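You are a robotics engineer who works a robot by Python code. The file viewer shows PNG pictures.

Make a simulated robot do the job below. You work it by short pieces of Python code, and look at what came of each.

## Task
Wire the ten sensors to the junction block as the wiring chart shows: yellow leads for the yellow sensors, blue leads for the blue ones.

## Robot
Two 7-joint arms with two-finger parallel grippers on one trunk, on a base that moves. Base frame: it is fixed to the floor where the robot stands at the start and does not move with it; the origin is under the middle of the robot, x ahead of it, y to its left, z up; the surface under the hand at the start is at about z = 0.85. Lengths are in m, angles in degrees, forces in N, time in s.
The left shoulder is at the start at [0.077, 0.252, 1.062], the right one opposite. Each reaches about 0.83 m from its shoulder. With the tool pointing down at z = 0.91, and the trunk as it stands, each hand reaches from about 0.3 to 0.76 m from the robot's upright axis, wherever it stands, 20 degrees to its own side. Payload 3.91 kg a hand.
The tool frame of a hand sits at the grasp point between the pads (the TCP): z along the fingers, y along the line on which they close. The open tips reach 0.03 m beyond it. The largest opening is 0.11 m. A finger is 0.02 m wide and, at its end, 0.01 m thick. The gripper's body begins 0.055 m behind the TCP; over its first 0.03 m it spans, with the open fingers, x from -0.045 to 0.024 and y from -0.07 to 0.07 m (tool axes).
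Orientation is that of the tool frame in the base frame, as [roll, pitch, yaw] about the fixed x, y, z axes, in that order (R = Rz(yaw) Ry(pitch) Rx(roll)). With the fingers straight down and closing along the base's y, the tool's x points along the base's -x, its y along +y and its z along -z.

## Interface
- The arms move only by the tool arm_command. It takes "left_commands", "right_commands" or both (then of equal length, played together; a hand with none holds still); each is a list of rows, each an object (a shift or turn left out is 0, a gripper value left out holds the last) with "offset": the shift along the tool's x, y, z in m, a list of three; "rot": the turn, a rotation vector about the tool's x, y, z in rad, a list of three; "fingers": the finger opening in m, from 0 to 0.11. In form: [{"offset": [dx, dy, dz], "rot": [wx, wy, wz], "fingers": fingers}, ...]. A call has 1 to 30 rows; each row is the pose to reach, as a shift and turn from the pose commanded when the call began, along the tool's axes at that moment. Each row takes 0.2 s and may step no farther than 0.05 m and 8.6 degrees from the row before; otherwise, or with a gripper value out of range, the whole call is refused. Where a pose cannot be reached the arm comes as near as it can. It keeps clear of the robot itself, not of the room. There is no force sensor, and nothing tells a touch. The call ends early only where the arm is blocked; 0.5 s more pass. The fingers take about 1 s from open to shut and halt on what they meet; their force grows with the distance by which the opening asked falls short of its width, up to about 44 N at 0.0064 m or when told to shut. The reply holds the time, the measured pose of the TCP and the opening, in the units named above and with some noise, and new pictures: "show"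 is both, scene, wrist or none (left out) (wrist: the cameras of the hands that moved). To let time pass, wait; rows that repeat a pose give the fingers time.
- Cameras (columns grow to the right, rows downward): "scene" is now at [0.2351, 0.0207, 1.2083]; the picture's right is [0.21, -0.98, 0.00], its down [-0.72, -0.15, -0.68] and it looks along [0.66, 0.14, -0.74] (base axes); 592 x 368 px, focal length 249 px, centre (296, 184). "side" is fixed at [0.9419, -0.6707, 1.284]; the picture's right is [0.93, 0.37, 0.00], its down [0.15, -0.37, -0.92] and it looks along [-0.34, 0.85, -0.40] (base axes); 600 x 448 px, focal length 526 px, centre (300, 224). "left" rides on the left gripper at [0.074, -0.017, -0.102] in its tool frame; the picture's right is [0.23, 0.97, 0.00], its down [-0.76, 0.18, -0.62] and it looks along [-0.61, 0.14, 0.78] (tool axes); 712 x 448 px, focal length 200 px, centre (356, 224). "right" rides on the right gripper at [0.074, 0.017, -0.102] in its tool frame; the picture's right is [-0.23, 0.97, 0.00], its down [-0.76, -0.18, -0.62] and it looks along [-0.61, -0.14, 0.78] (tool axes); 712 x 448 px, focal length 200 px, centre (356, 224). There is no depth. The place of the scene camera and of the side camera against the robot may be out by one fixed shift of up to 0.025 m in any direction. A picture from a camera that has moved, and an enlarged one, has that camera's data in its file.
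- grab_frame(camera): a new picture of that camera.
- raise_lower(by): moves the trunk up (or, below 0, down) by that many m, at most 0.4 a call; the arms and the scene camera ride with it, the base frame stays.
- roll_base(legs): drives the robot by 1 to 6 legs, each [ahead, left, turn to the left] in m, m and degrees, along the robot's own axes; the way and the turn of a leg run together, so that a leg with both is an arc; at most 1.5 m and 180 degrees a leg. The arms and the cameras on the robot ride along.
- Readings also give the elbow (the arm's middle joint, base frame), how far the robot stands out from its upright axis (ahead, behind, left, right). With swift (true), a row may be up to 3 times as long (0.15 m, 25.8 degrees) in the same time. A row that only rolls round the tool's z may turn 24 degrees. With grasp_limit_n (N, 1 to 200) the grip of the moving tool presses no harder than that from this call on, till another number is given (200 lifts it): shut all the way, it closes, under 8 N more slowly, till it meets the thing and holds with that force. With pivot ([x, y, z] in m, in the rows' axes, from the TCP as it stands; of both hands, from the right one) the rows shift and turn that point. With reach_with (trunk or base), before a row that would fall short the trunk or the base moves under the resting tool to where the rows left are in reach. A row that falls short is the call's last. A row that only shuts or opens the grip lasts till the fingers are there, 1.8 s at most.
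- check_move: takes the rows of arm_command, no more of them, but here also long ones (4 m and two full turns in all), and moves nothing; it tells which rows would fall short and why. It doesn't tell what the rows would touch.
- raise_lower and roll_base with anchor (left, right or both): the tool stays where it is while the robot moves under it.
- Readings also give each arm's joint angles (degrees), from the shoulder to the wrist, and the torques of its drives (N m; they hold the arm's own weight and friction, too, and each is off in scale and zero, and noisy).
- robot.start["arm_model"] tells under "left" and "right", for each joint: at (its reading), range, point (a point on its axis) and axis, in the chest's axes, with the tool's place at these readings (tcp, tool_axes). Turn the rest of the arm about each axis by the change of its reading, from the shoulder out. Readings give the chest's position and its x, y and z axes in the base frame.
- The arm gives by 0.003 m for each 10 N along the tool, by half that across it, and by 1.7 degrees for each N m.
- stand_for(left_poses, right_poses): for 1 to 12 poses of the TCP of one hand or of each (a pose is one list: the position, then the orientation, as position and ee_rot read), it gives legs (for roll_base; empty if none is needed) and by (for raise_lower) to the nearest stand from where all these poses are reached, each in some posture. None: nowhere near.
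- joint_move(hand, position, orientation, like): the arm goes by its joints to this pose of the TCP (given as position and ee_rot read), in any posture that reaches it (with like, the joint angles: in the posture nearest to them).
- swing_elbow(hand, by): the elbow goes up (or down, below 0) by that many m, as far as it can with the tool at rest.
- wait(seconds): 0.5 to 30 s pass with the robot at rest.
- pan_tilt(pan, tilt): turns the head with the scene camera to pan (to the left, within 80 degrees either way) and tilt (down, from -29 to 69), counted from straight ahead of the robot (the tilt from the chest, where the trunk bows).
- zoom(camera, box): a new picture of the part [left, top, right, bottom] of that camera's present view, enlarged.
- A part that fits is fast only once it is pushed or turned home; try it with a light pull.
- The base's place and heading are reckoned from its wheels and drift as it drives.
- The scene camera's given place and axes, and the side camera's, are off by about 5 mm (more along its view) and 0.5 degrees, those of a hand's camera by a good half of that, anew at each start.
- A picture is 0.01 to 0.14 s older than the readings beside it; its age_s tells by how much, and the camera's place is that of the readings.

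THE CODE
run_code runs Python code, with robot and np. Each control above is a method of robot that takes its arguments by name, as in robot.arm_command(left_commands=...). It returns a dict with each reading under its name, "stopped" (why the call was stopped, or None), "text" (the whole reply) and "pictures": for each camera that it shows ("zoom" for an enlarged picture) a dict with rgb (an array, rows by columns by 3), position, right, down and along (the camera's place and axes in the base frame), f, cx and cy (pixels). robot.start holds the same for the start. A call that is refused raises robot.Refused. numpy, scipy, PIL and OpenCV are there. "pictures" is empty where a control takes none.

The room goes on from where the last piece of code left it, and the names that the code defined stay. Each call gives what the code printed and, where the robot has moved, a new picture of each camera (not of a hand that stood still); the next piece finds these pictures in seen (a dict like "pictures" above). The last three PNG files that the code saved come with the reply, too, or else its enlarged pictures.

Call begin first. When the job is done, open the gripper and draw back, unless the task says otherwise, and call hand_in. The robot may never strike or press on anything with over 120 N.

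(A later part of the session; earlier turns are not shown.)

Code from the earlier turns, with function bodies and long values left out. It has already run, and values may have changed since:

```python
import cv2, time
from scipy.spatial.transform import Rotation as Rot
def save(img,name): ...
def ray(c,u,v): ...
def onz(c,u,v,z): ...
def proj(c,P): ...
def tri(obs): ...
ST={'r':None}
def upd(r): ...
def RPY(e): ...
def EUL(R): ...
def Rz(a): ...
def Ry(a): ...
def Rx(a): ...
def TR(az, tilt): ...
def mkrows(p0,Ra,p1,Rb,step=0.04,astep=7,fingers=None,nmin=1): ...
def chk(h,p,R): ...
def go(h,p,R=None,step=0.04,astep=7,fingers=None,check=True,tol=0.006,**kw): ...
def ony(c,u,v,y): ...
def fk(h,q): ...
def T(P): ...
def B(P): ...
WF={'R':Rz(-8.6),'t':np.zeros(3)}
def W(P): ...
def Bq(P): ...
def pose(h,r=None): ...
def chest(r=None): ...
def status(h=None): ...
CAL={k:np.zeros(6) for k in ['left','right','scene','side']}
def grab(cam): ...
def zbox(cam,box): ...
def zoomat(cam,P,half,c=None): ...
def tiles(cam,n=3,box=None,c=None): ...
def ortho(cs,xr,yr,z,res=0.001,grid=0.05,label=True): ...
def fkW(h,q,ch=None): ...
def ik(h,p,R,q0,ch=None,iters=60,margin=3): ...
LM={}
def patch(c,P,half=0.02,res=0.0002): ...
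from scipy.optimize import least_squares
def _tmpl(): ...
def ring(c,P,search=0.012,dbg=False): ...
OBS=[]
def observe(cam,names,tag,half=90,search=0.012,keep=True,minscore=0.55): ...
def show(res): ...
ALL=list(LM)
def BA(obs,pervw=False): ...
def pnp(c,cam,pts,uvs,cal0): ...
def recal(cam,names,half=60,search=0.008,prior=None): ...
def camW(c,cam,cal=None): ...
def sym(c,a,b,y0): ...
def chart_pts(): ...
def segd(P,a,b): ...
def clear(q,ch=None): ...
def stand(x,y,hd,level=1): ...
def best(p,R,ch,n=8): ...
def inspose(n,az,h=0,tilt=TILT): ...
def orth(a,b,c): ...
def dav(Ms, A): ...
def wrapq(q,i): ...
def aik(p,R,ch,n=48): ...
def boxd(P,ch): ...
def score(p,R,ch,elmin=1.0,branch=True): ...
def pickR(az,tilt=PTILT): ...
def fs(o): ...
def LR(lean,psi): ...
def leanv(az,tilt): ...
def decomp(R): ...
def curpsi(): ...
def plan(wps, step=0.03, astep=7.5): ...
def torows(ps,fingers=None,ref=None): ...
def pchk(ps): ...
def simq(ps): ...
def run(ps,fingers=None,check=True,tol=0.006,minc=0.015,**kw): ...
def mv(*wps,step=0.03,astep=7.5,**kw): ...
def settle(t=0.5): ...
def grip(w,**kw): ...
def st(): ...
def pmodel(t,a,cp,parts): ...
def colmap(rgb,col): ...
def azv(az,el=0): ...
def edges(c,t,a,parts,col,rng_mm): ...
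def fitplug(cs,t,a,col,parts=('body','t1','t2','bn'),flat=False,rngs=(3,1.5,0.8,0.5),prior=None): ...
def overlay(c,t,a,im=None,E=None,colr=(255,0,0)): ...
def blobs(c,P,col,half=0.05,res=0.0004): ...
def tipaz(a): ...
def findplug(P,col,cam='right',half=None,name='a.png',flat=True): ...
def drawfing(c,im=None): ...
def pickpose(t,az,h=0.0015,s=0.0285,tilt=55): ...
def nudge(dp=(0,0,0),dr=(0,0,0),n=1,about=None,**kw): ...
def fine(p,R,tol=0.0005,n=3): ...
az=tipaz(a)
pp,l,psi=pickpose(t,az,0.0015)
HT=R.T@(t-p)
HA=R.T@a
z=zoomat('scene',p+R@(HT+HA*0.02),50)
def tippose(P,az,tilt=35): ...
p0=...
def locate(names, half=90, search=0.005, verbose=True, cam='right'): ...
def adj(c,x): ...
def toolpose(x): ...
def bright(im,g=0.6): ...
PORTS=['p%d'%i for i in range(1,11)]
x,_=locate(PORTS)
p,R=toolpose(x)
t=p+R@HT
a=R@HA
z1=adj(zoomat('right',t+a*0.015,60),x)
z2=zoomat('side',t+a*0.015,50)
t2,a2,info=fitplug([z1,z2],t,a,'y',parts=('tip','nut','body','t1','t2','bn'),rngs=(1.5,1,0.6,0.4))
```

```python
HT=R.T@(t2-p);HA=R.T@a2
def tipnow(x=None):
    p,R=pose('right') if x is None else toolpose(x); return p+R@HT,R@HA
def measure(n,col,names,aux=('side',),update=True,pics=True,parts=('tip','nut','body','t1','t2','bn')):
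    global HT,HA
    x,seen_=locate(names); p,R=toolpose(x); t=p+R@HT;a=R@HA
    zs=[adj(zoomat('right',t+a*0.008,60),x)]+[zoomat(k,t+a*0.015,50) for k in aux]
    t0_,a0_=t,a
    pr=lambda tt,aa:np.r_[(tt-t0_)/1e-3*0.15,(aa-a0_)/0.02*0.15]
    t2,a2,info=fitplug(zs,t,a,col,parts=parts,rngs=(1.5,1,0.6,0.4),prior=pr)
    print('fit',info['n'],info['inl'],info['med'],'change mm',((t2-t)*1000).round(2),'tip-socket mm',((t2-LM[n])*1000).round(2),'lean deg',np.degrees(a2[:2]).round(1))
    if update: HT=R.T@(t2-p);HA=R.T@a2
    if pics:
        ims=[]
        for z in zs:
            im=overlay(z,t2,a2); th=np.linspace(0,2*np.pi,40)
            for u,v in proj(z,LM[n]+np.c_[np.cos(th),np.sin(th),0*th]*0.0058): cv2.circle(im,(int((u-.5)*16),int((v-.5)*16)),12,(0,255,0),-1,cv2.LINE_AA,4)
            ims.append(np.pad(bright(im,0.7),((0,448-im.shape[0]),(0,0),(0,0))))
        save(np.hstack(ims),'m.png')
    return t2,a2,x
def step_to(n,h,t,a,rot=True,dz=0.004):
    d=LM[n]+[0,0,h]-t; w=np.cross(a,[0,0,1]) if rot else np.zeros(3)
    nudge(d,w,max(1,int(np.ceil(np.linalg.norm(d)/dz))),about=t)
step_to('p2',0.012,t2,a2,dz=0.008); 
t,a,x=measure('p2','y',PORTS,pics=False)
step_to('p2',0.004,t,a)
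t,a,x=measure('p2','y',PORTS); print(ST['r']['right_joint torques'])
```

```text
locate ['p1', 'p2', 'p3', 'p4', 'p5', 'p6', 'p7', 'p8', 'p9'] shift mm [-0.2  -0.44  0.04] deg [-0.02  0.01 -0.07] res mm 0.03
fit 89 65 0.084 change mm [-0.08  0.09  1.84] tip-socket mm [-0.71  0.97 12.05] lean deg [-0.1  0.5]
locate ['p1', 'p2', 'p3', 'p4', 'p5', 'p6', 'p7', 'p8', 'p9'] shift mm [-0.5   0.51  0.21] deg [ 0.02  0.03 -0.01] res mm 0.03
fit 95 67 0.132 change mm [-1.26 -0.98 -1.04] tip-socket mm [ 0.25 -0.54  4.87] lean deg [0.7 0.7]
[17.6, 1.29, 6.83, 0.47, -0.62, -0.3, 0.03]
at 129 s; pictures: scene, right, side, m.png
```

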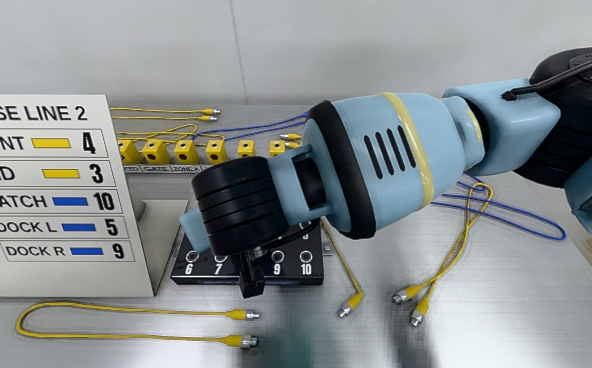

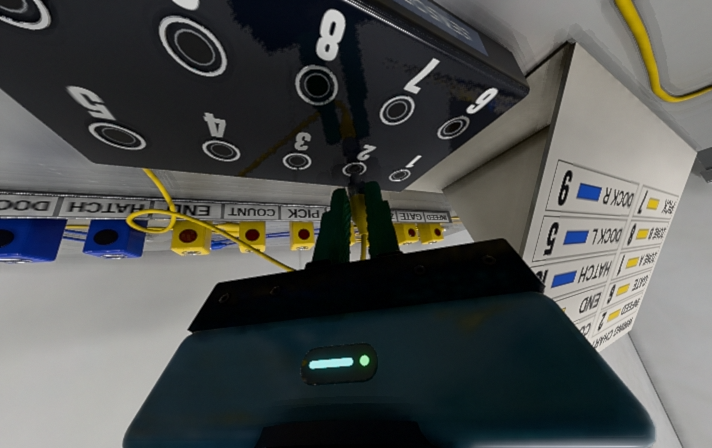

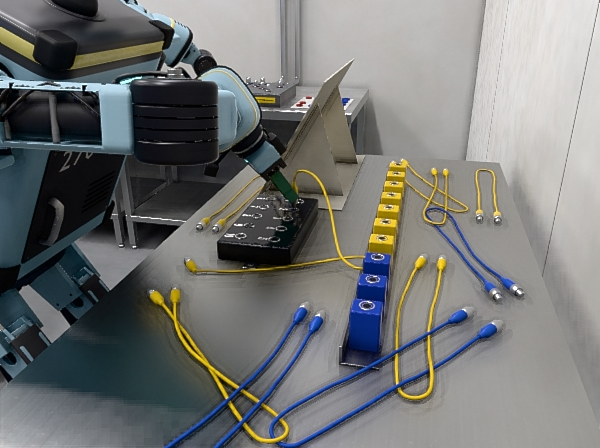

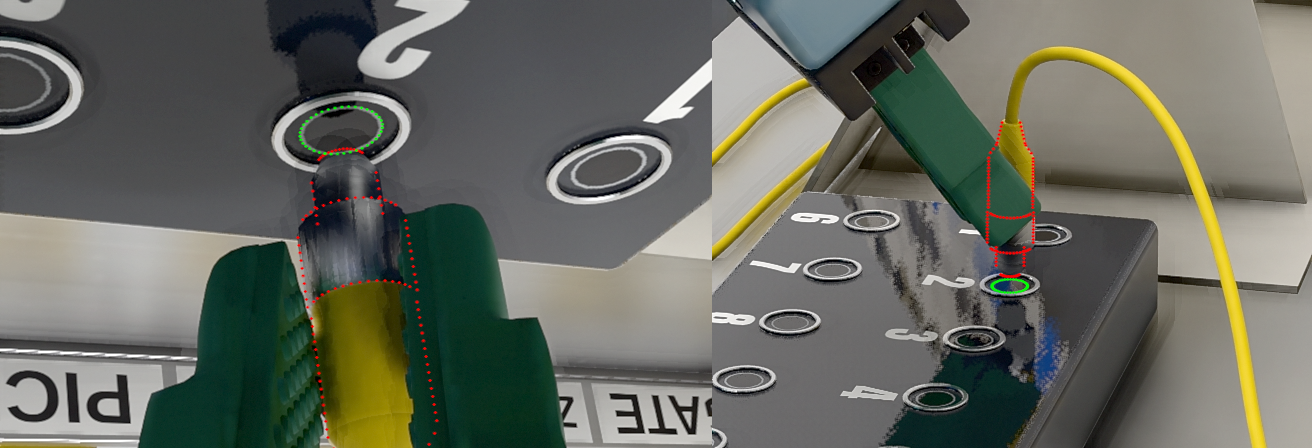

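```python
def rawM(c): return Rot.from_matrix(np.stack([c['right'],c['down'],c['along']],1)).as_matrix()
Ms=[];Ps=[]
for i in range(5):
    settle(); c=robot.grab_frame(camera='right')['pictures']['right']; p=np.array(ST['r']['right_position']);R=RPY(ST['r']['right_ee_rot'])
    Ms.append(R.T@rawM(c));Ps.append(R.T@(c['position']-p))
print(np.array(Ps))
MOUNT_R=Rot.from_matrix(Ms).mean().as_matrix();MOUNT_P=np.mean(Ps,0)
def toolpose(x):
    c=grab('right'); R=WF['R']@rawM(c['raw'])@MOUNT_R.T; p=W(c['raw']['position'])-R@MOUNT_P; D=Rot.from_rotvec(x[3:]).as_matrix()
    return c['position']+x[:3]+D@(p-c['position']),D@R
t,a,x=measure('p2','y',PORTS); print(HT,HA)
t,a,x=measure('p2','y',PORTS); print(HT,HA)
def torq(n=1):
    return np.mean([settle()['right_joint torques'] for i in range(n)],0)
def force(dtau):
    q=ST['r']['right_joint angles'];p,R,ax,pt=fk('right',q);cp,cR=chest();tip=p+R@HT
    J=np.cross(ax,tip-pt)@cR.T; w=np.array([.5,.5,.7,.7,1,1,1])
    return -np.linalg.lstsq(J*w[:,None],dtau*w,rcond=None)[0]
tau0=torq(2); off=t-tipnow()[0]
for h in (0.001,-0.002,-0.005):
    tt=tipnow()[0]+off; step_to('p2',h,tt,a,rot=False); tau=torq(); print(h,(tipnow()[0]+off-LM['p2'])*1000,'F',force(tau-tau0).round(1))
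t,a,x=measure('p2','y',PORTS,update=False,parts=('nut','body','t1','t2','bn'))
```

```text
[[ 0.0757  0.0175 -0.102 ]
 [ 0.0758  0.0175 -0.1019]
 [ 0.0757  0.0174 -0.1018]
 [ 0.0757  0.0174 -0.1018]
 [ 0.0757  0.0174 -0.1018]]
locate ['p1', 'p2', 'p3', 'p4', 'p5', 'p6', 'p7', 'p8', 'p9'] shift mm [-0.55  0.55  0.24] deg [ 0.02  0.03 -0.01] res mm 0.03
fit 92 64 0.096 change mm [ 0.09 -0.12 -0.14] tip-socket mm [ 0.19 -0.55  4.95] lean deg [0.8 0.9]
[0.012  0.0002 0.0493] [-0.5865  0.005  -0.81  ]
locate ['p1', 'p2', 'p3', 'p4', 'p5', 'p6', 'p7', 'p8', 'p9'] shift mm [-0.54  0.55  0.25] deg [ 0.02  0.03 -0.01] res mm 0.03
fit 94 65 0.104 change mm [-0.01 -0.04 -0.03] tip-socket mm [ 0.19 -0.59  4.92] lean deg [0.8 0.9]
[0.012  0.0002 0.0493] [-0.587   0.005  -0.8096]
0.001 [-0.7194 -0.5536  0.5231] F [ 0.4 -0.   0.3]
-0.002 [-0.3073  0.4157 -2.0086] F [-1.7  0.3  1.3]
-0.005 [-0.6527 -0.3807 -2.7441] F [-1.5 -0.   3.7]
locate ['p1', 'p3', 'p4', 'p5', 'p6', 'p7', 'p8', 'p9'] shift mm [ 0.37  0.06 -0.19] deg [ 0.04 -0.02 -0.08] res mm 0.04
fit 78 51 0.089 change mm [ 0.72 -0.53 -0.05] tip-socket mm [ 0.57 -0.87 -3.01] lean deg [-0.2  1.8]
at 136 s; pictures: scene, right, side, m.png
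```

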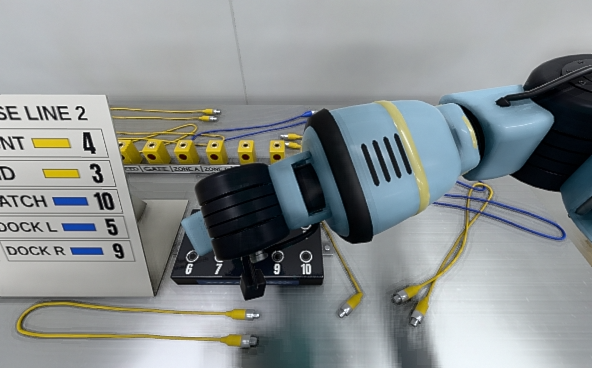

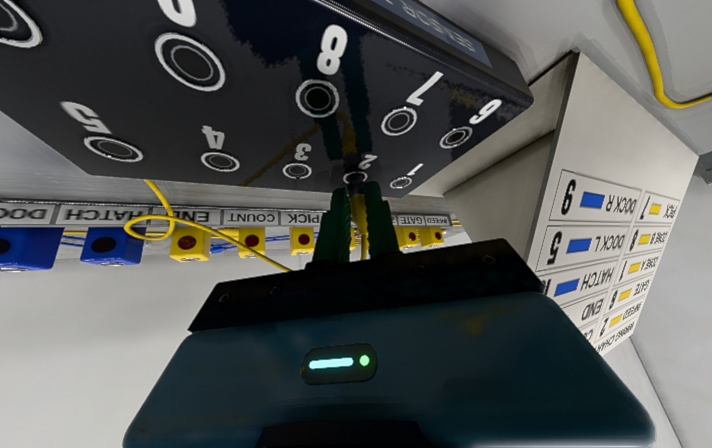

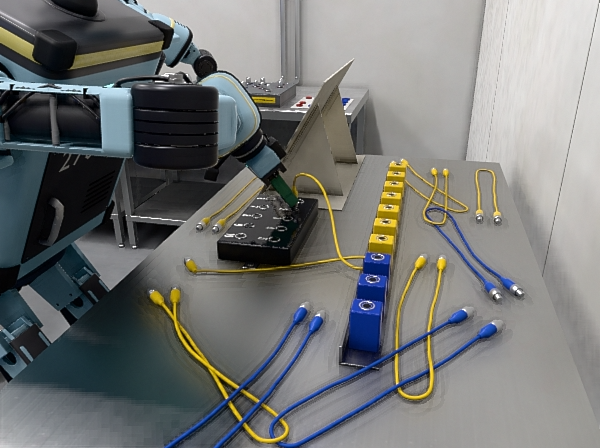

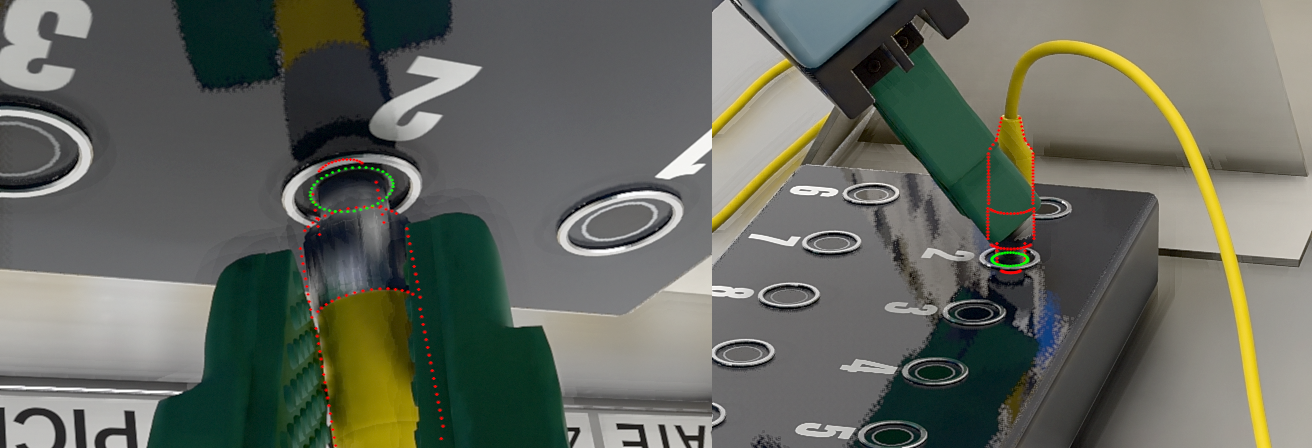

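```python
def tipc():
    p,R=toolpose(np.zeros(6)); return p+R@HT
def mount():
    c=robot.grab_frame(camera='right')['pictures']['right']; p=np.array(ST['r']['right_position']);R=RPY(ST['r']['right_ee_rot'])
    return (R.T@(c['position']-p)*1000).round(1)
for i in range(6):
    nudge([0,0,-0.002]); tau=torq(); F=force(tau-tau0)
    print(i,((tipnow()[0]+off-LM['p2'])*1000).round(1),((tipc()-LM['p2'])*1000).round(1),mount(),'F',F.round(1),ST['r']['right_grip_width'])
    if F[2]>25: break
t,a,x=measure('p2','y',PORTS,update=False,parts=('nut','body','t1','t2','bn'))
```

```text
0 [-1.3 -0.5 -4.9] [-0.  -0.1 -3.5] [  73.9   17.3 -102.6] F [-0.9 -1.6  5. ] 0.0133
1 [-0.7 -1.4 -5. ] [ 1.   0.3 -3.8] [  73.    18.3 -101.8] F [-1.1 -0.7  8.9] 0.0133
2 [-1.5 -0.1 -5.4] [-0.1 -0.4 -4.3] [  73.9   17.  -102.5] F [-0.5 -0.1  9.9] 0.0133
3 [ -1.1  -1.2 -10.2] [-0.2  0.2 -8.3] [  73.4   18.8 -102.8] F [-1.4 -2.5  7.5] 0.0133
4 [ -0.2  -0.4 -10.7] [ 1.3 -0.8 -8.5] [  73.5   17.1 -103.4] F [-0.1 -2.9  9.9] 0.0133
5 [ -0.3  -0.4 -10.8] [-0.2  0.1 -9.2] [  74.4   18.6 -103.3] F [ 0.3 -3.4 14.4] 0.0133
locate ['p1', 'p3', 'p4', 'p5', 'p6', 'p7', 'p8', 'p9'] shift mm [ 0.19 -0.53 -0.66] deg [0.06 0.04 0.04] res mm 0.03
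fit 73 56 0.085 change mm [ 0.54 -0.22 -0.01] tip-socket mm [ 0.38 -0.49 -9.85] lean deg [-0.4  0.9]
at 142 s; pictures: scene, right, side, m.png
```

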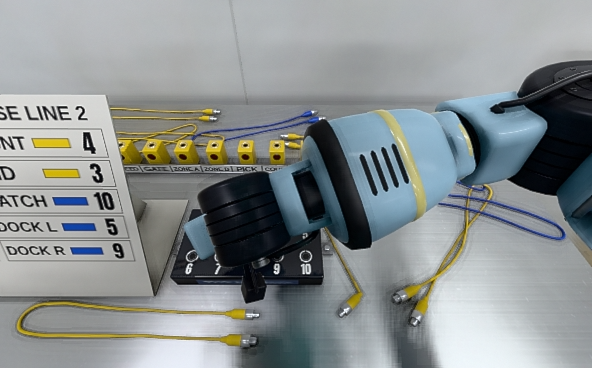

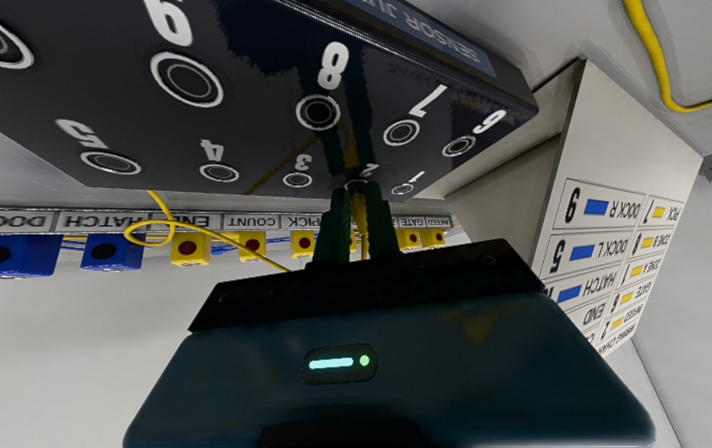

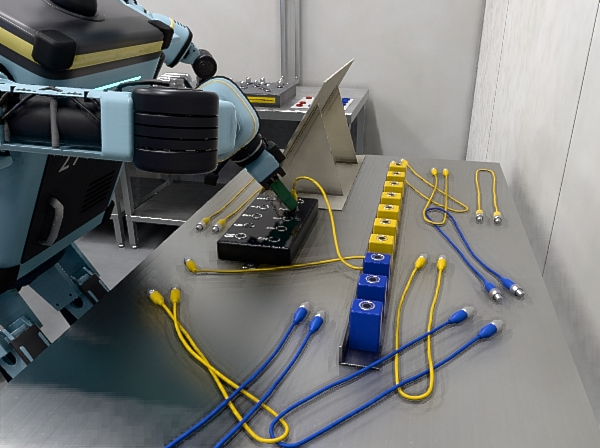

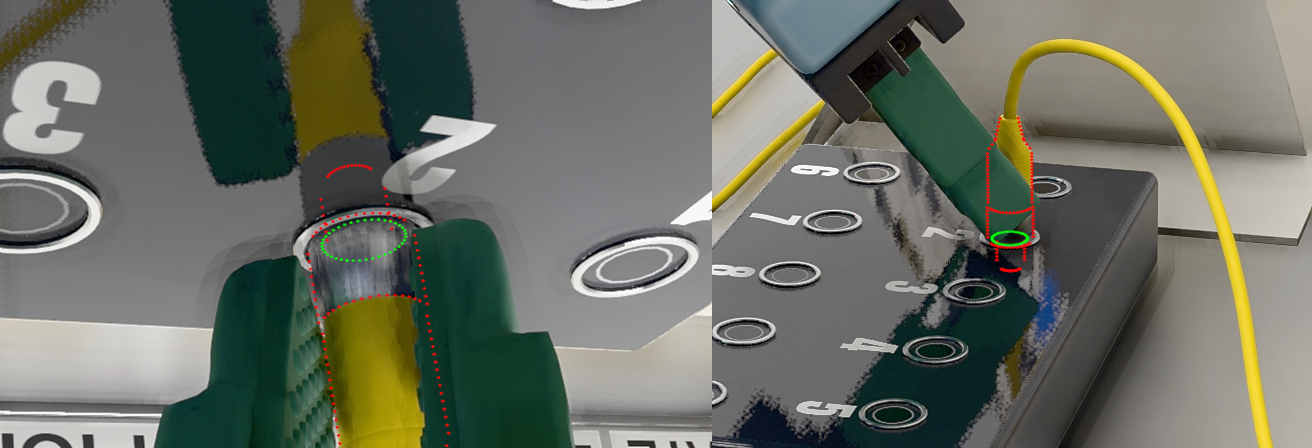

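```python
def depth(n,names):
    x,_=locate(names,verbose=False); p,R=toolpose(x); return ((p+R@HT-LM[n])*1000).round(2)
nudge([0,0,-0.002]); print(force(torq()-tau0).round(1),depth('p2',['p3','p1','p7','p8']))
for d in (0.004,0.003,0.002,0.0015):
    nudge([0,0,d]); print(d,force(torq()-tau0).round(1),depth('p2',['p3','p1','p7','p8']))
```

```text
[ 0.9 -3.6 17. ] [-0.16 -0.28 -9.83]
0.004 [ 0.7 -0.3  9.4] [-0.18 -0.3  -9.84]
0.003 [0.8 0.6 3.5] [-0.23 -0.33 -9.8 ]
0.002 [ 0.3 -0.5  0.6] [-0.27 -0.37 -9.75]
0.0015 [-0.4 -0.4 -2.5] [-0.3  -0.38 -9.72]
at 146 s; pictures: scene, side, 541_zoom.png, 542_zoom.png, 543_zoom.png
```

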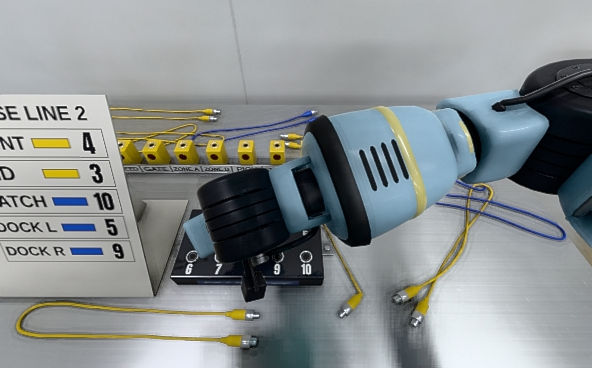

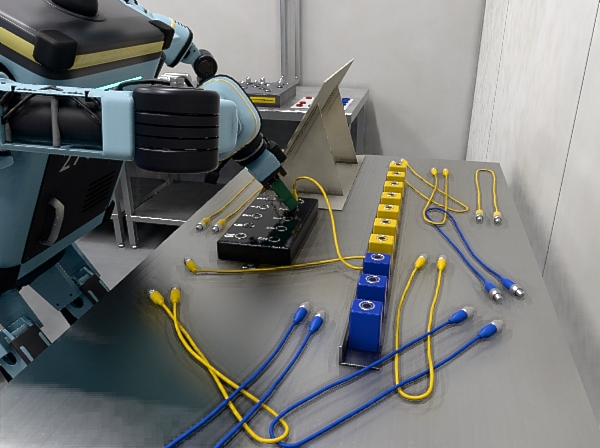

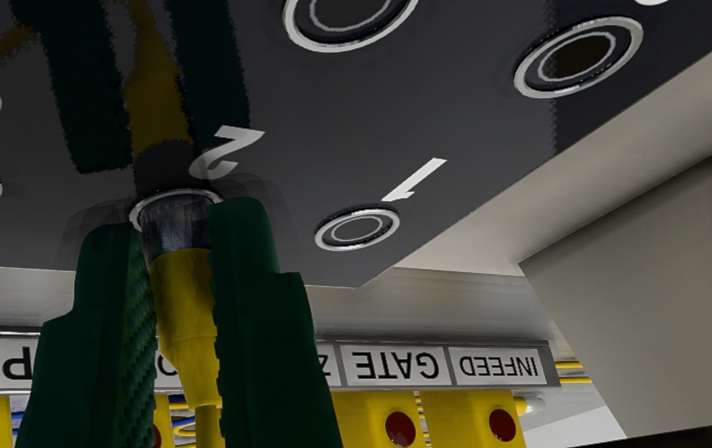

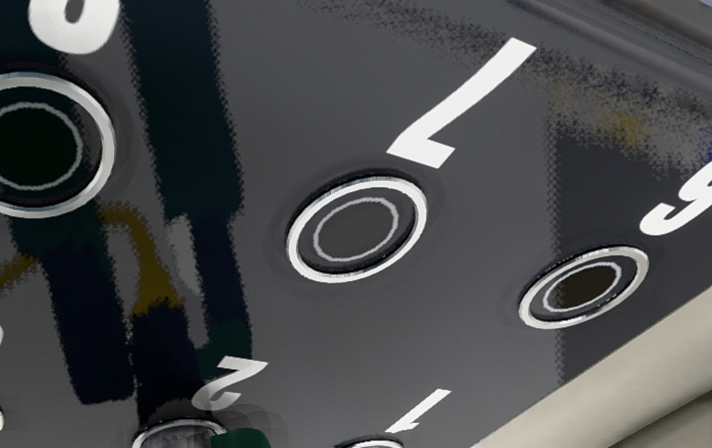

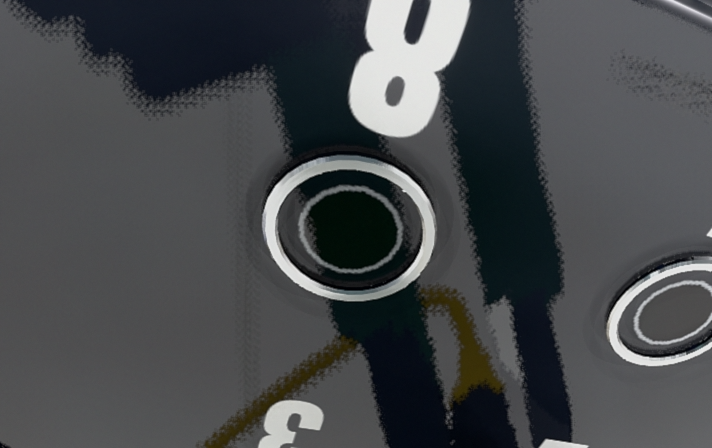

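```python
nudge([0,0,-0.002]); print(grip(0.026))
p,R=pose('right'); l,s=curpsi()
mv((p-R[:,2]*0.04,l,s),(p-R[:,2]*0.05+[0,0,0.05],l,s),step=0.015)
mv(([0.52,-0.13,1.03],leanv(60,15),0),([0.50,-0.2,1.0],leanv(120,20),-50)); settle(); st()
z=zoomat('scene',[0.6,0.05,0.88],150); z=zoomat('side',[0.6,0.05,0.9],130)
```

```text
0.0262
p [ 0.499  -0.2015  0.9976] az 119.9 tilt 19.9 psi -50.1 w 0.0262 q [117.0, 62.1, -82.4, 132.2, -69.4, 82.8, -59.8] elb [ 0.401 -0.532  1.144] clr [0.379 0.222 0.47 ]
at 153 s; pictures: scene, right, side, 554_zoom.png, 556_zoom.png
```

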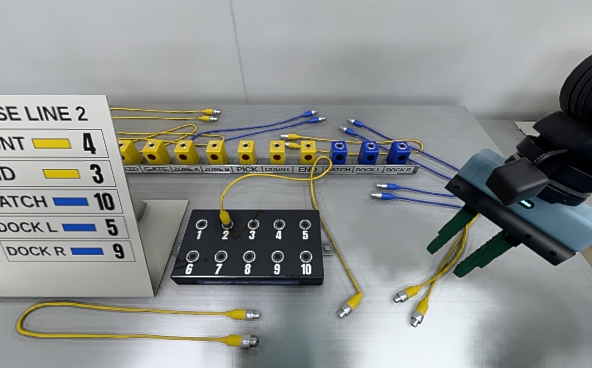

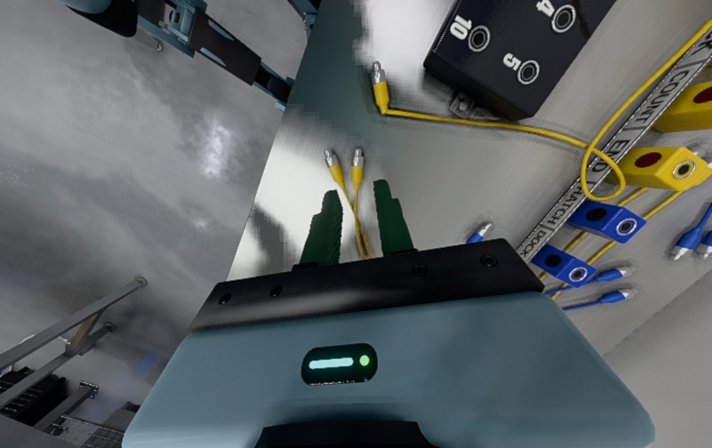

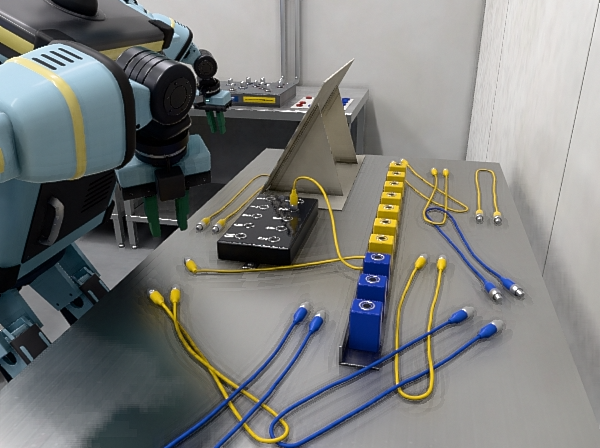

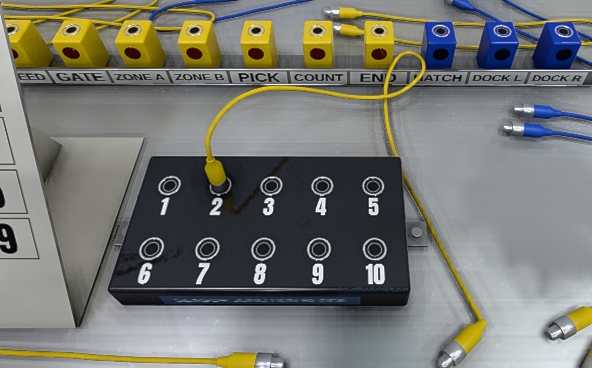

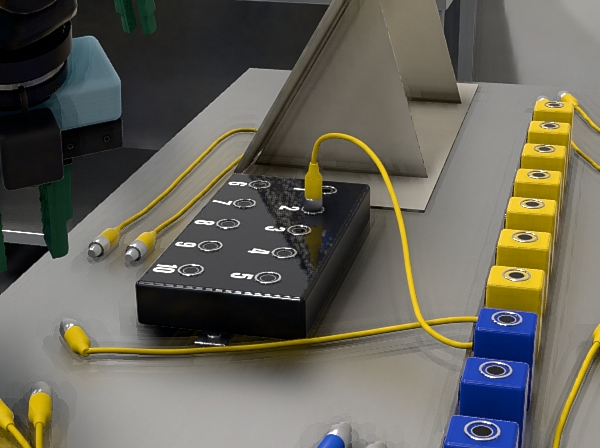

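```python
CMD={'p':None}
def resetcmd(): CMD['p'],CMD['R']=pose('right')
def cmd():
    if CMD['p'] is None: resetcmd()
    return CMD['p'],CMD['R']
def send(ps,fingers=None,**kw):
    r=upd(robot.arm_command(right_commands=torows(ps,fingers,cmd()),**kw))
    if r['stopped'] or 'short' in r['text']:
        resetcmd(); raise RuntimeError('STOPPED '+str(r['stopped'])+str([l for l in r['text'].split('\n') if 'short' in l]))
    CMD['p'],CMD['R']=ps[-1]; return r
def curpsi():
    l,psi=decomp(cmd()[1]); q=ST['r']['right_joint angles']; _,_,pt=fkW('right',q); f=pt[5]-pt[3]
    est=-174+np.degrees(np.arctan2(f[1],f[0]))-q[6]
    return l,psi+360*np.round((est-psi)/360)
def plan(wps,step=0.03,astep=7.5):
    p0,_=cmd(); l0,s0=curpsi(); out=[]
    for p,l,s in wps:
        p=p0 if p is None else np.array(p,float); l=l0 if l is None else np.array(l,float); s=s0 if s is None else s
        n=max(1,int(np.ceil(np.linalg.norm(p-p0)/step)),int(np.ceil(np.hypot(np.linalg.norm(l-l0),s-s0)*1.1/astep)))
        out+=[(p0+(p-p0)*i/n,LR(l0+(l-l0)*i/n,s0+(s-s0)*i/n)) for i in range(1,n+1)]
        p0,l0,s0=p,l,s
    return out
# gripper surface points (tool axes)
def _box(x,y,z,d=0.012):
    g=[np.linspace(a,b,max(2,int(np.ceil((b-a)/d))+1)) for a,b in(x,y,z)]; return np.array(np.meshgrid(*g)).reshape(3,-1).T
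GBODY=np.vstack([_box((-.026,.026),(-.07,.07),(-.115,-.055)),_box((-.047,-.026),(-.03,.03),(-.11,-.06)),_box((-.04,.04),(-.04,.04),(-.19,-.115),0.02)])
_ca=np.array([0.074,0.017,-0.102]);GCAM=_ca+_box((-.023,.023),(-.023,.023),(-.028,.002))@MOUNT_R.T
def gpts(w):
    f=np.vstack([_box((-.01,.01),(w/2,w/2+.01),(0.005,.03),0.006),_box((-.013,.013),(w/2,w/2+.015),(-.055,.005))]); return np.vstack([GBODY,GCAM,f,f*[1,-1,1]])
BOX={'block':([0.499,-0.05,0.8],[0.632,0.195,0.8851]),'tab':([0.55,-0.07,0.8],[0.58,0.215,0.855]),'rail':([0.745,-0.28,0.8],[0.795,0.42,0.872]),'sens':([0.755,-0.255,0.8],[0.795,0.397,0.9115]),'stack':([0.4,-1.0,0.8],[0.66,-0.54,0.95]),'wall':([1.07,-2,0],[1.3,2,2])}
PLUGGED={'p2':'y'}
def gclear(p,R,w,skip=()):
    G=p+gpts(w)@R.T; out={}
    for k,(lo,hi) in BOX.items():
        lo,hi=np.array(lo),np.array(hi); out[k]=np.linalg.norm(np.maximum(np.maximum(lo-G,G-hi),0),axis=1).min()
    for n in PLUGGED:
        if n in skip: continue
        d=G-LM[n]; out[n]=np.hypot(np.maximum(np.hypot(d[:,0],d[:,1])-0.0075,0),np.maximum(d[:,2]-0.045,0)).min()
    k=min(out,key=out.get); return round(float(out[k]),4),k
def run(ps,fingers=None,check=True,tol=0.006,minc=0.015,ming=0.003,skip=(),**kw):
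    if check:
        t=pchk(ps)
        if 'every row is in reach' not in t: raise RuntimeError('CHECK '+t)
        cl=np.array([clear(q) for q in simq(ps)]).min(0)
        if cl[0]<minc or cl[2]<0.015 or cl[1]<0.02: raise RuntimeError('CLEARANCE chart/table/wall %s'%cl)
        w=max(fingers or 0,ST['r']['right_grip_width']); g=min(gclear(p,R,w,skip) for p,R in ps)
        if g[0]<ming: raise RuntimeError('GRIPPER CLEARANCE %s %s'%g)
    i=0
    while i<len(ps):
        n=len(ps)-i; n=n if n<=20 else int(np.ceil(n/np.ceil(n/20)))
        send(ps[i:i+n],fingers,**kw); i+=n
        e=pose('right')[0]-ps[i-1][0]
        if np.linalg.norm(e)>tol: raise RuntimeError('off by %s'%e)
def nudge(dp=(0,0,0),dr=(0,0,0),n=1,about=None,**kw):
    p,R=cmd(); dp=np.array(dp,float); dr=np.array(dr,float); ps=[]
    for i in range(1,n+1):
        D=Rot.from_rotvec(dr*i/n).as_matrix(); q=p if about is None else about+D@(p-about)
        ps.append((q+dp*i/n,D@R))
    return send(ps,**kw)
def err():
    p,R=pose('right'); return ((p-cmd()[0])*1000).round(1),np.degrees(Rot.from_matrix(R@cmd()[1].T).as_rotvec()).round(2)
resetcmd()
t,a=findplug([0.495,-0.075],'y'); az=tipaz(a)
pp,l,psi=pickpose(t,az); print(gclear(pp,LR(l,psi),0.026))
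pp,l,psi=pickpose(t,az,0.05); mv((pp,l,psi)); print(err())
for i in range(3):
    nudge([0,0,-0.005]); settle(); x,_=locate(['p10','p5','p4','p9']); p,R=toolpose(x); print(err(),'true-cmd',((p-cmd()[0])*1000).round(2),np.degrees(Rot.from_matrix(R@cmd()[1].T).as_rotvec()).round(2))
t,a=findplug([0.495,-0.075],'y'); st()
```

```text
plug tip [ 0.4539 -0.0691  0.8573] body [ 0.4738 -0.0929  0.8573] az 130.0 {'n': 63, 'inl': 60, 'med': 0.052}
(0.024, 'block')
(array([1.1, 2. , 1.5]), array([ 0.45, -0.07, -0.07]))
locate ['p10', 'p5', 'p4', 'p9'] shift mm [ 0.84 -0.36 -0.5 ] deg [-0.03 -0.01 -0.02] res mm 0.02
(array([0.4, 2. , 1.1]), array([ 0.22, -0.26, -0.17])) true-cmd [ 0.61  0.31 -1.46] [ 0.26 -0.09 -0.13]
locate ['p10', 'p5', 'p4', 'p9'] shift mm [ 0.57 -0.51 -1.88] deg [-0.04  0.04  0.01] res mm 0.02
(array([ 1.6,  1.8, -0.1]), array([ 0.22, -0.26, -0.17])) true-cmd [ 1.28  0.27 -1.49] [ 0.21 -0.14 -0.17]
locate ['p10', 'p5', 'p4', 'p9'] shift mm [ 0.29 -0.64 -0.26] deg [-0.05  0.05  0.  ] res mm 0.02
(array([0.9, 1.2, 0.5]), array([ 0.18, -0.22, -0.08])) true-cmd [ 0.24  0.32 -1.57] [ 0.25 -0.16 -0.16]
plug tip [ 0.4543 -0.0687  0.8573] body [ 0.4735 -0.093   0.8573] az 128.3 {'n': 61, 'inl': 38, 'med': 0.138}
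p [ 0.4852 -0.1042  0.9109] az 130.0 tilt 55.0 psi -50.0 w 0.0262 q [94.6, 50.6, -84.9, 117.3, -54.6, 65.7, -77.8] elb [ 0.436 -0.492  1.052] clr [0.303 0.109 0.431]
at 158 s; pictures: scene, right, side, a.png
```

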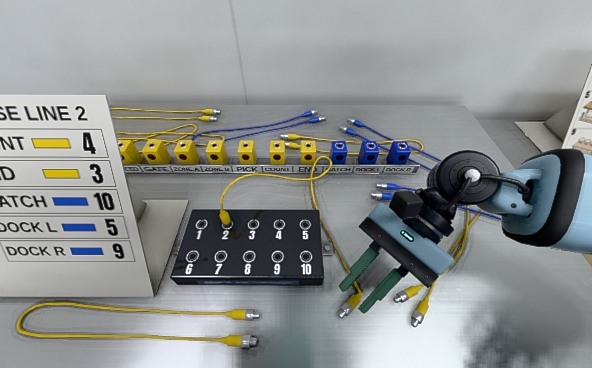

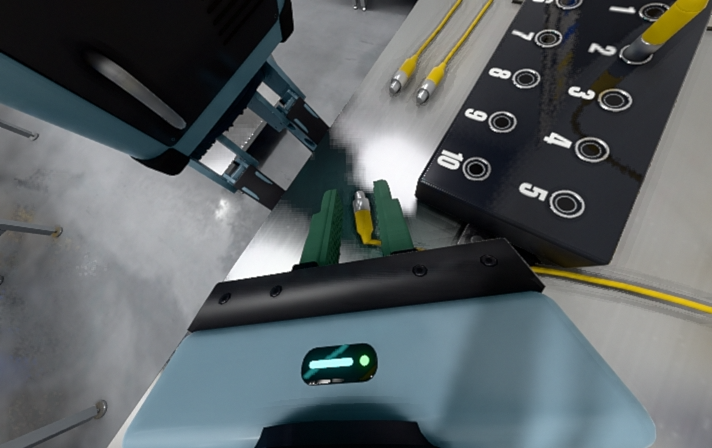

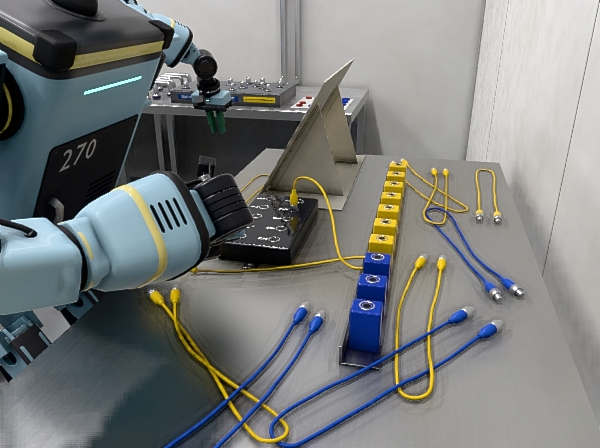

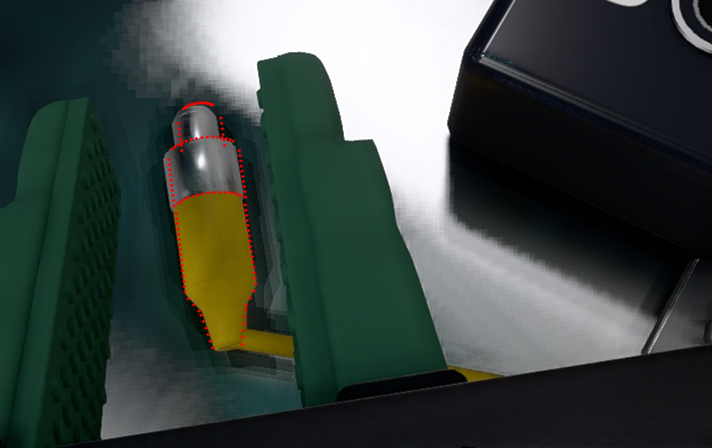

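```python
MOUNT_P=np.array([0.0738,0.0174,-0.1026])
def tp(c):
    # tool pose that goes with a (possibly adjusted) right-camera picture
    M=np.stack([c['right'],c['down'],c['along']],1)@Rot.from_rotvec(CAL['right'][3:]).as_matrix().T
    R=M@MOUNT_R.T; return c['position']-M@CAL['right'][:3]-R@MOUNT_P,R
def freenames(): return [n for n in ALL if n not in PLUGGED]
def nearnames(k=4,P=None):
    c=grab('right'); P=cmd()[0] if P is None else P; out=[]
    for n in freenames():
        d=(LM[n]-c['position'])@c['along']
        if d<0.03: continue
        u,v=proj(c,LM[n])
        if 15<u<697 and 12<v<(285-(u-200)*0.14 if 190<u<545 else 330): out.append((np.linalg.norm(LM[n]-P),n))
    return [n for _,n in sorted(out)[:k]]
def seeplug(P,col,t0=None,a0=None,x=None,name='a.png'):
    P=np.array([P[0],P[1],0.8573]); c=grab('right')
    z=zoomat('right',P,max(60,c['f']*(0.07 if t0 is None else 0.05)/((P-c['position'])@c['along'])),c)
    if x is not None: z=adj(z,x)
    if t0 is None:
        b=blobs(z,P,col)
        if not b: save(z['rgb'],name); raise RuntimeError('no plug')
        t0,a0=b[0][:2]
    t,a,info=fitplug([z],t0,a0,col,flat=True); save(overlay(z,t,a),name)
    print(' plug body',(t+a*0.031)[:2],'az %.1f'%tipaz(a),info['n'],info['inl'],info['med'])
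    if info['inl']<22: raise RuntimeError('poor plug fit')
    return t,a,z
def near(psi,ref): return psi+360*np.round((ref-psi)/360)
def tilt_pick(t,a,col,w=0.025,tilt=55,s=0.0285):
    global HT,HA,COL
    COL=col; zb=[]
    for h in (0.035,0.012):
        az=tipaz(a); pp,l,psi=pickpose(t,az,h,s,tilt); psi=near(psi,curpsi()[1])
        mv((pp,l,psi),fingers=w,step=0.015); settle()
        t,a,z=seeplug(t+a*0.025,col,t,a); p,R=tp(z); zb+=[p[2]-cmd()[0][2],pose('right')[0][2]-cmd()[0][2]]
    bias=p-cmd()[0]; bias[2]=np.mean(zb)
    pp,l,psi=pickpose(t,tipaz(a),0.0012,s,tilt); psi=near(psi,curpsi()[1])
    mv((pp-bias,l,psi),step=0.004); settle()
    wd=grip(0.0); settle()
    names=nearnames(3); x,got=locate(names) if names else (np.zeros(6),[])
    if len(got)<2:
        p,R=toolpose(np.zeros(6)); x=np.zeros(6); x[2]=np.mean([p[2],pose('right')[0][2],cmd()[0][2]+bias[2],cmd()[0][2]+bias[2]])-p[2]
    t,a,z=seeplug(t+a*0.02,col,t,a,x); p,R=tp(z)
    HT=R.T@(t-p);HA=R.T@a; HA[1]*=0.3;HA/=np.linalg.norm(HA)
    print(' width',wd,'HT',HT*1000,'HA',HA,'corner h %.1f'%(((p+R@[-.01,0,.03])[2]-0.85)*1000))
    if not 0.0122<wd<0.0145: raise RuntimeError('odd grip')
    nudge([0,0,0.03],n=3)
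tilt_pick(t,a,'y')
mv(([0.55,-0.12,1.0],leanv(120,40),-60))
mv(([0.68,-0.02,1.06],leanv(90,10),-160)); st()
```

```text
plug body [ 0.4731 -0.0925] az 128.7 62 39 0.165
 plug body [ 0.4735 -0.0928] az 129.0 62 44 0.097
locate ['p10', 'p5', 'p9'] shift mm [ 0.26 -1.07 -0.07] deg [-0.02  0.07 -0.07] res mm 0.03
 plug body [ 0.4752 -0.0933] az 129.6 42 34 0.122
 width 0.0134 HT [13.2414 -0.1623 49.0109] HA [-0.5716  0.0031 -0.8205] corner h -0.9
p [ 0.6815 -0.0191  1.0611] az 90.0 tilt 10.0 psi -160.0 w 0.0134 q [139.7, 15.9, -102.8, 83.7, -63.1, 77.5, 43.8] elb [ 0.526 -0.319  1.257] clr [0.182 0.33  0.27 ]
at 169 s; pictures: scene, right, side, a.png
```

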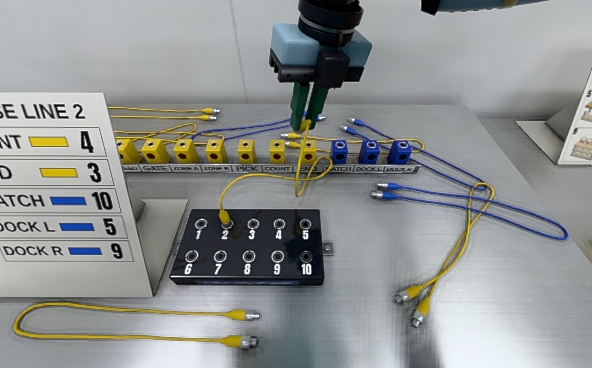

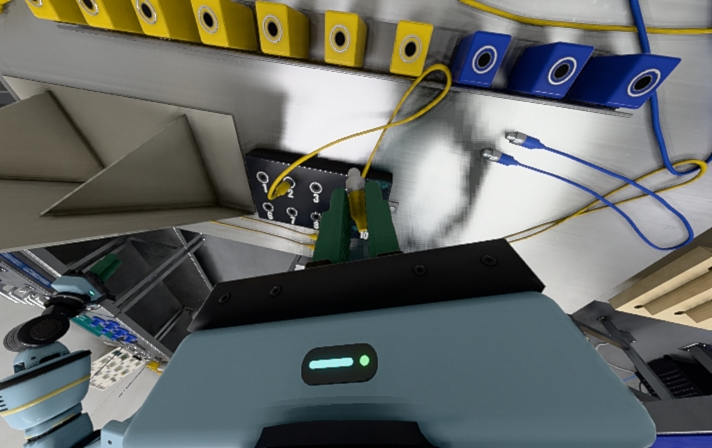

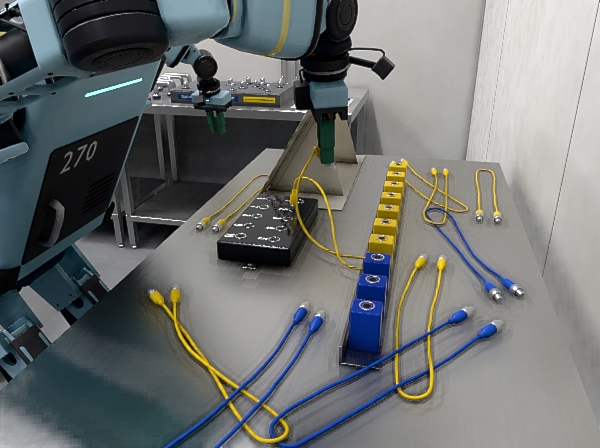

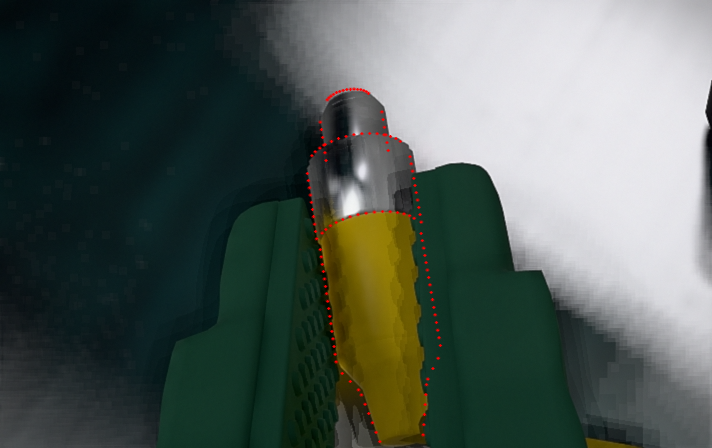

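```python
mv(([0.68,-0.02,1.04],leanv(90,35),-270)); settle(); st()
CAL['scene']=recal('scene',['p1','p6','p7','p8','p9','p10','p4','ZONEB','PICK','GATE','ZONEA','COUNT'],prior=np.array([2e-3]*6))
def inhand(aux=('side','scene'),parts=('tip','nut','body','t1','t2','bn'),update=True,rngs=(2,1,0.6,0.4)):
    global HT,HA
    x,got=locate(nearnames(5),half=100); p,R=toolpose(x); t=p+R@HT;a=R@HA
    zs=[adj(zoomat('right',t+a*0.015,60),x)]+[zoomat(k,t+a*0.02,50) for k in aux]
    pr=lambda tt,aa:np.r_[(tt-t)/1e-3*0.1,(aa-a)/0.02*0.15]
    t2,a2,info=fitplug(zs,t,a,COL,parts=parts,rngs=rngs,prior=pr)
    print('fit',info['n'],info['inl'],info['med'],'HT',HT*1000,'->',R.T@(t2-p)*1000,'HA',HA,'->',R.T@a2)
    if update: HT=R.T@(t2-p);HA=R.T@a2
    ims=[]
    for z in zs:
        im=bright(overlay(z,t2,a2),0.7); u=int(np.clip(proj(z,t2+a2*0.02)[0],200,im.shape[1]-200)); im=im[:,u-200:u+200]; ims.append(np.pad(im,((0,448-im.shape[0]),(0,0),(0,0))))
    save(np.hstack(ims),'m.png')
inhand()
```

```text
p [ 0.681  -0.0185  1.0412] az 90.0 tilt 35.0 psi -270.0 w 0.0134 q [140.6, 26.3, -112.7, 93.5, -47.0, 48.8, 140.0] elb [ 0.508 -0.377  1.251] clr [0.234 0.29  0.319]
scene 12 rms px 0.05966348504634933 [ 0.0017  0.0113  0.0102  0.0062  0.0004 -0.0052] [('p1', [0.1, 0.1]), ('p6', [-0.1, -0.0]), ('p7', [0.0, 0.0]), ('p8', [-0.0, 0.0]), ('p9', [-0.0, -0.1]), ('p10', [-0.1, -0.1]), ('p4', [0.0, 0.0]), ('ZONEB', [0.0, -0.0]), ('PICK', [0.1, 0.0]), ('GATE', [-0.1, 0.0]), ('ZONEA', [-0.0, 0.0]), ('COUNT', [0.2, -0.0])]
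locate ['END', 'COUNT', 'p4', 'p3'] shift mm [ 1.52 -0.06  0.32] deg [-0.03  0.03 -0.01] res mm 0.02
fit 161 93 0.17 HT [13.2414 -0.1623 49.0109] -> [13.2227 -0.329  49.676 ] HA [-0.5716  0.0031 -0.8205] -> [-0.5896  0.0216 -0.8074]
at 174 s; pictures: scene, right, side, m.png
```

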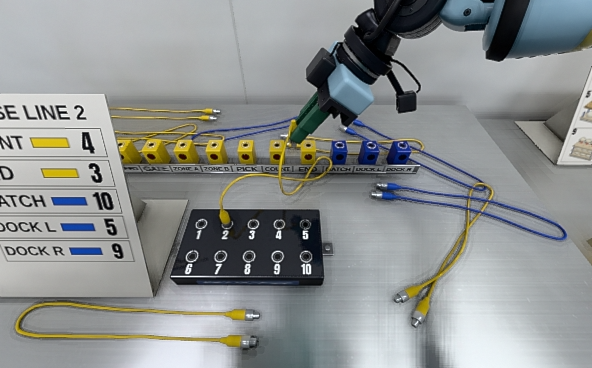

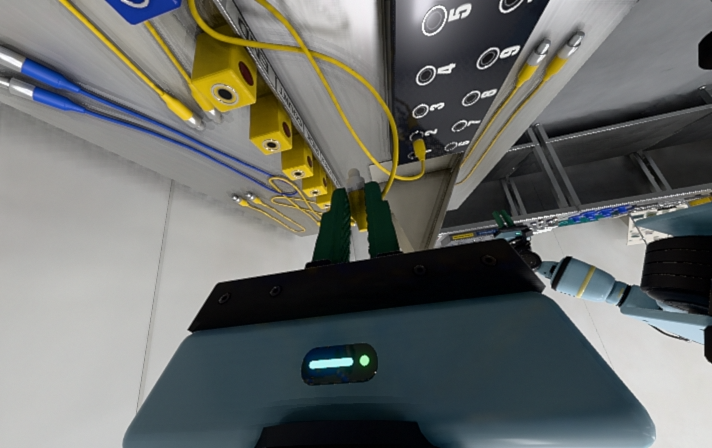

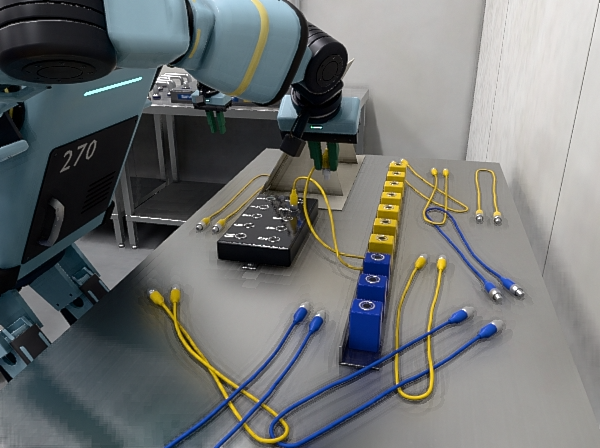

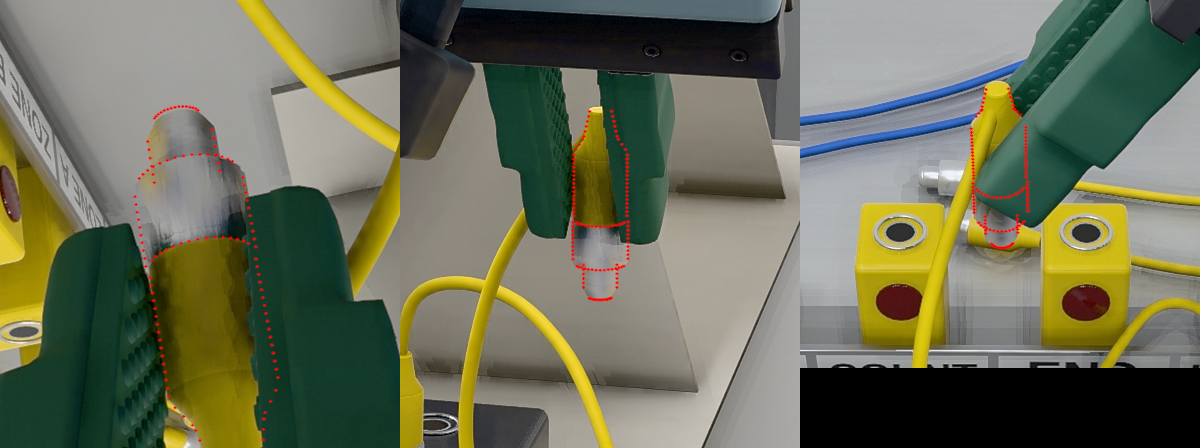

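```python
def basepose():
    x,y,h=ST['r']['robot x, y, heading']; p=W([x,y,0]); return p[0],p[1],h+np.degrees(np.arctan2(WF['R'][1,0],WF['R'][0,0]))
def reloc(names=None,search=0.016,cam='right'):
    names=names or nearnames(7)
    n0=len(OBS); observe(cam,names,'tmp',half=110,search=search,minscore=0.65); ob=OBS[n0:]; del OBS[n0:]
    if len(ob)<2: raise RuntimeError('reloc: too few rings')
    cs_=[camW(o['raw'],cam) for o in ob]
    def f(x):
        e=[(proj(adj(c,x),LM[o['n']])-o['uv'])/c['f']*((LM[o['n']]-c['position'])@c['along'])/1e-4 for c,o in zip(cs_,ob)]
        return np.r_[np.ravel(e),x/np.array([2e-2,2e-2,1e-3,1.5e-3,1.5e-3,3e-2])]
    s=least_squares(f,np.zeros(6),x_scale=1e-3,loss='soft_l1',f_scale=2); x=s.x
    D=Rz(np.degrees(x[5])); c0=cs_[0]['position']; sh=c0+[x[0],x[1],0]-D@c0
    WF['R']=D@WF['R']; WF['t']=D@WF['t']+sh
    if CMD['p'] is not None: CMD['p']=D@CMD['p']+sh; CMD['R']=D@CMD['R']
    print('reloc',[o['n'] for o in ob],(x[:3]*1000).round(1),np.degrees(x[3:]).round(2),'res',(np.abs(s.fun[:-6]).max()*0.1).round(2),'base',np.round(basepose(),3))
def tostand(x,y,h,anchor='right',order='mt'):
    bx,by,bh=basepose(); legs=[]
    d=Rz(-(bh if order=='mt' else h))@np.array([x-bx,y-by,0])
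    mvl=[[float(d[0]),float(d[1]),0]] if np.linalg.norm(d)>0.005 else []; tl=[[0,0,float(h-bh)]] if abs(h-bh)>1 else []
    legs=mvl+tl if order=='mt' else tl+mvl
    kw={'anchor':anchor} if anchor else {}
    r=upd(robot.roll_base(legs=legs,**kw)); settle(); resetcmd()
    print('base',np.round(basepose(),3),r['stopped'])
    if r['stopped']: raise RuntimeError('BASE STOPPED '+str(r['stopped']))
for s_ in [(0.16,0.17,20,1),(0.17,0.2,20,1),(0.16,0.2,25,1),(0.18,0.17,25,1)]:
    ch=stand(*s_); print(s_,[fs(score(*inspose(n,az),ch)) for n,az in[('INFEED',90),('INFEED',100),('GATE',90),('ZONEA',90),('ZONEB',90)]],fs(score(*cmd(),ch)))
tostand(0.16,0.19,22); st(); reloc(); status('left')
```

```text
(0.16, 0.17, 20, 1) [' 1.0', ' 1.3', ' 1.3', ' 1.3', ' 1.6']  1.3
(0.17, 0.2, 20, 1) [' 1.1', ' 1.4', ' 1.3', ' 1.3', ' 1.6']  1.3
(0.16, 0.2, 25, 1) [' 1.0', ' 1.4', ' 1.2', ' 1.3', ' 1.6']  1.3
(0.18, 0.17, 25, 1) [' 1.0', ' 1.5', ' 0.9', ' 1.1', ' 1.3']  1.0
base [ 0.162  0.184 21.8  ] None
p [ 0.6824 -0.0211  1.0415] az 90.5 tilt 35.4 psi -269.7 w 0.0134 q [153.6, 93.4, -114.5, 116.9, -61.7, 76.3, 135.4] elb [ 0.454 -0.328  1.13 ] clr [0.236 0.209 0.316]
reloc ['END', 'COUNT', 'p5', 'p4', 'p3', 'p9'] [-1.7 -0.6  0. ] [ 0.01 -0.06 -0.07] res 0.05 base [ 0.161  0.184 21.729]
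left [-0.0651  0.8751  0.9019] z [-0.0544  0.2513 -0.9664] w 0.02 q [85.3, 140.6, -100.2, 108.0, 93.1, -43.9, 48.9] elb [-0.1511  0.5872  1.256 ]
at 182 s; pictures: scene, left, side, 645_zoom.png, 646_zoom.png, 647_zoom.png
```

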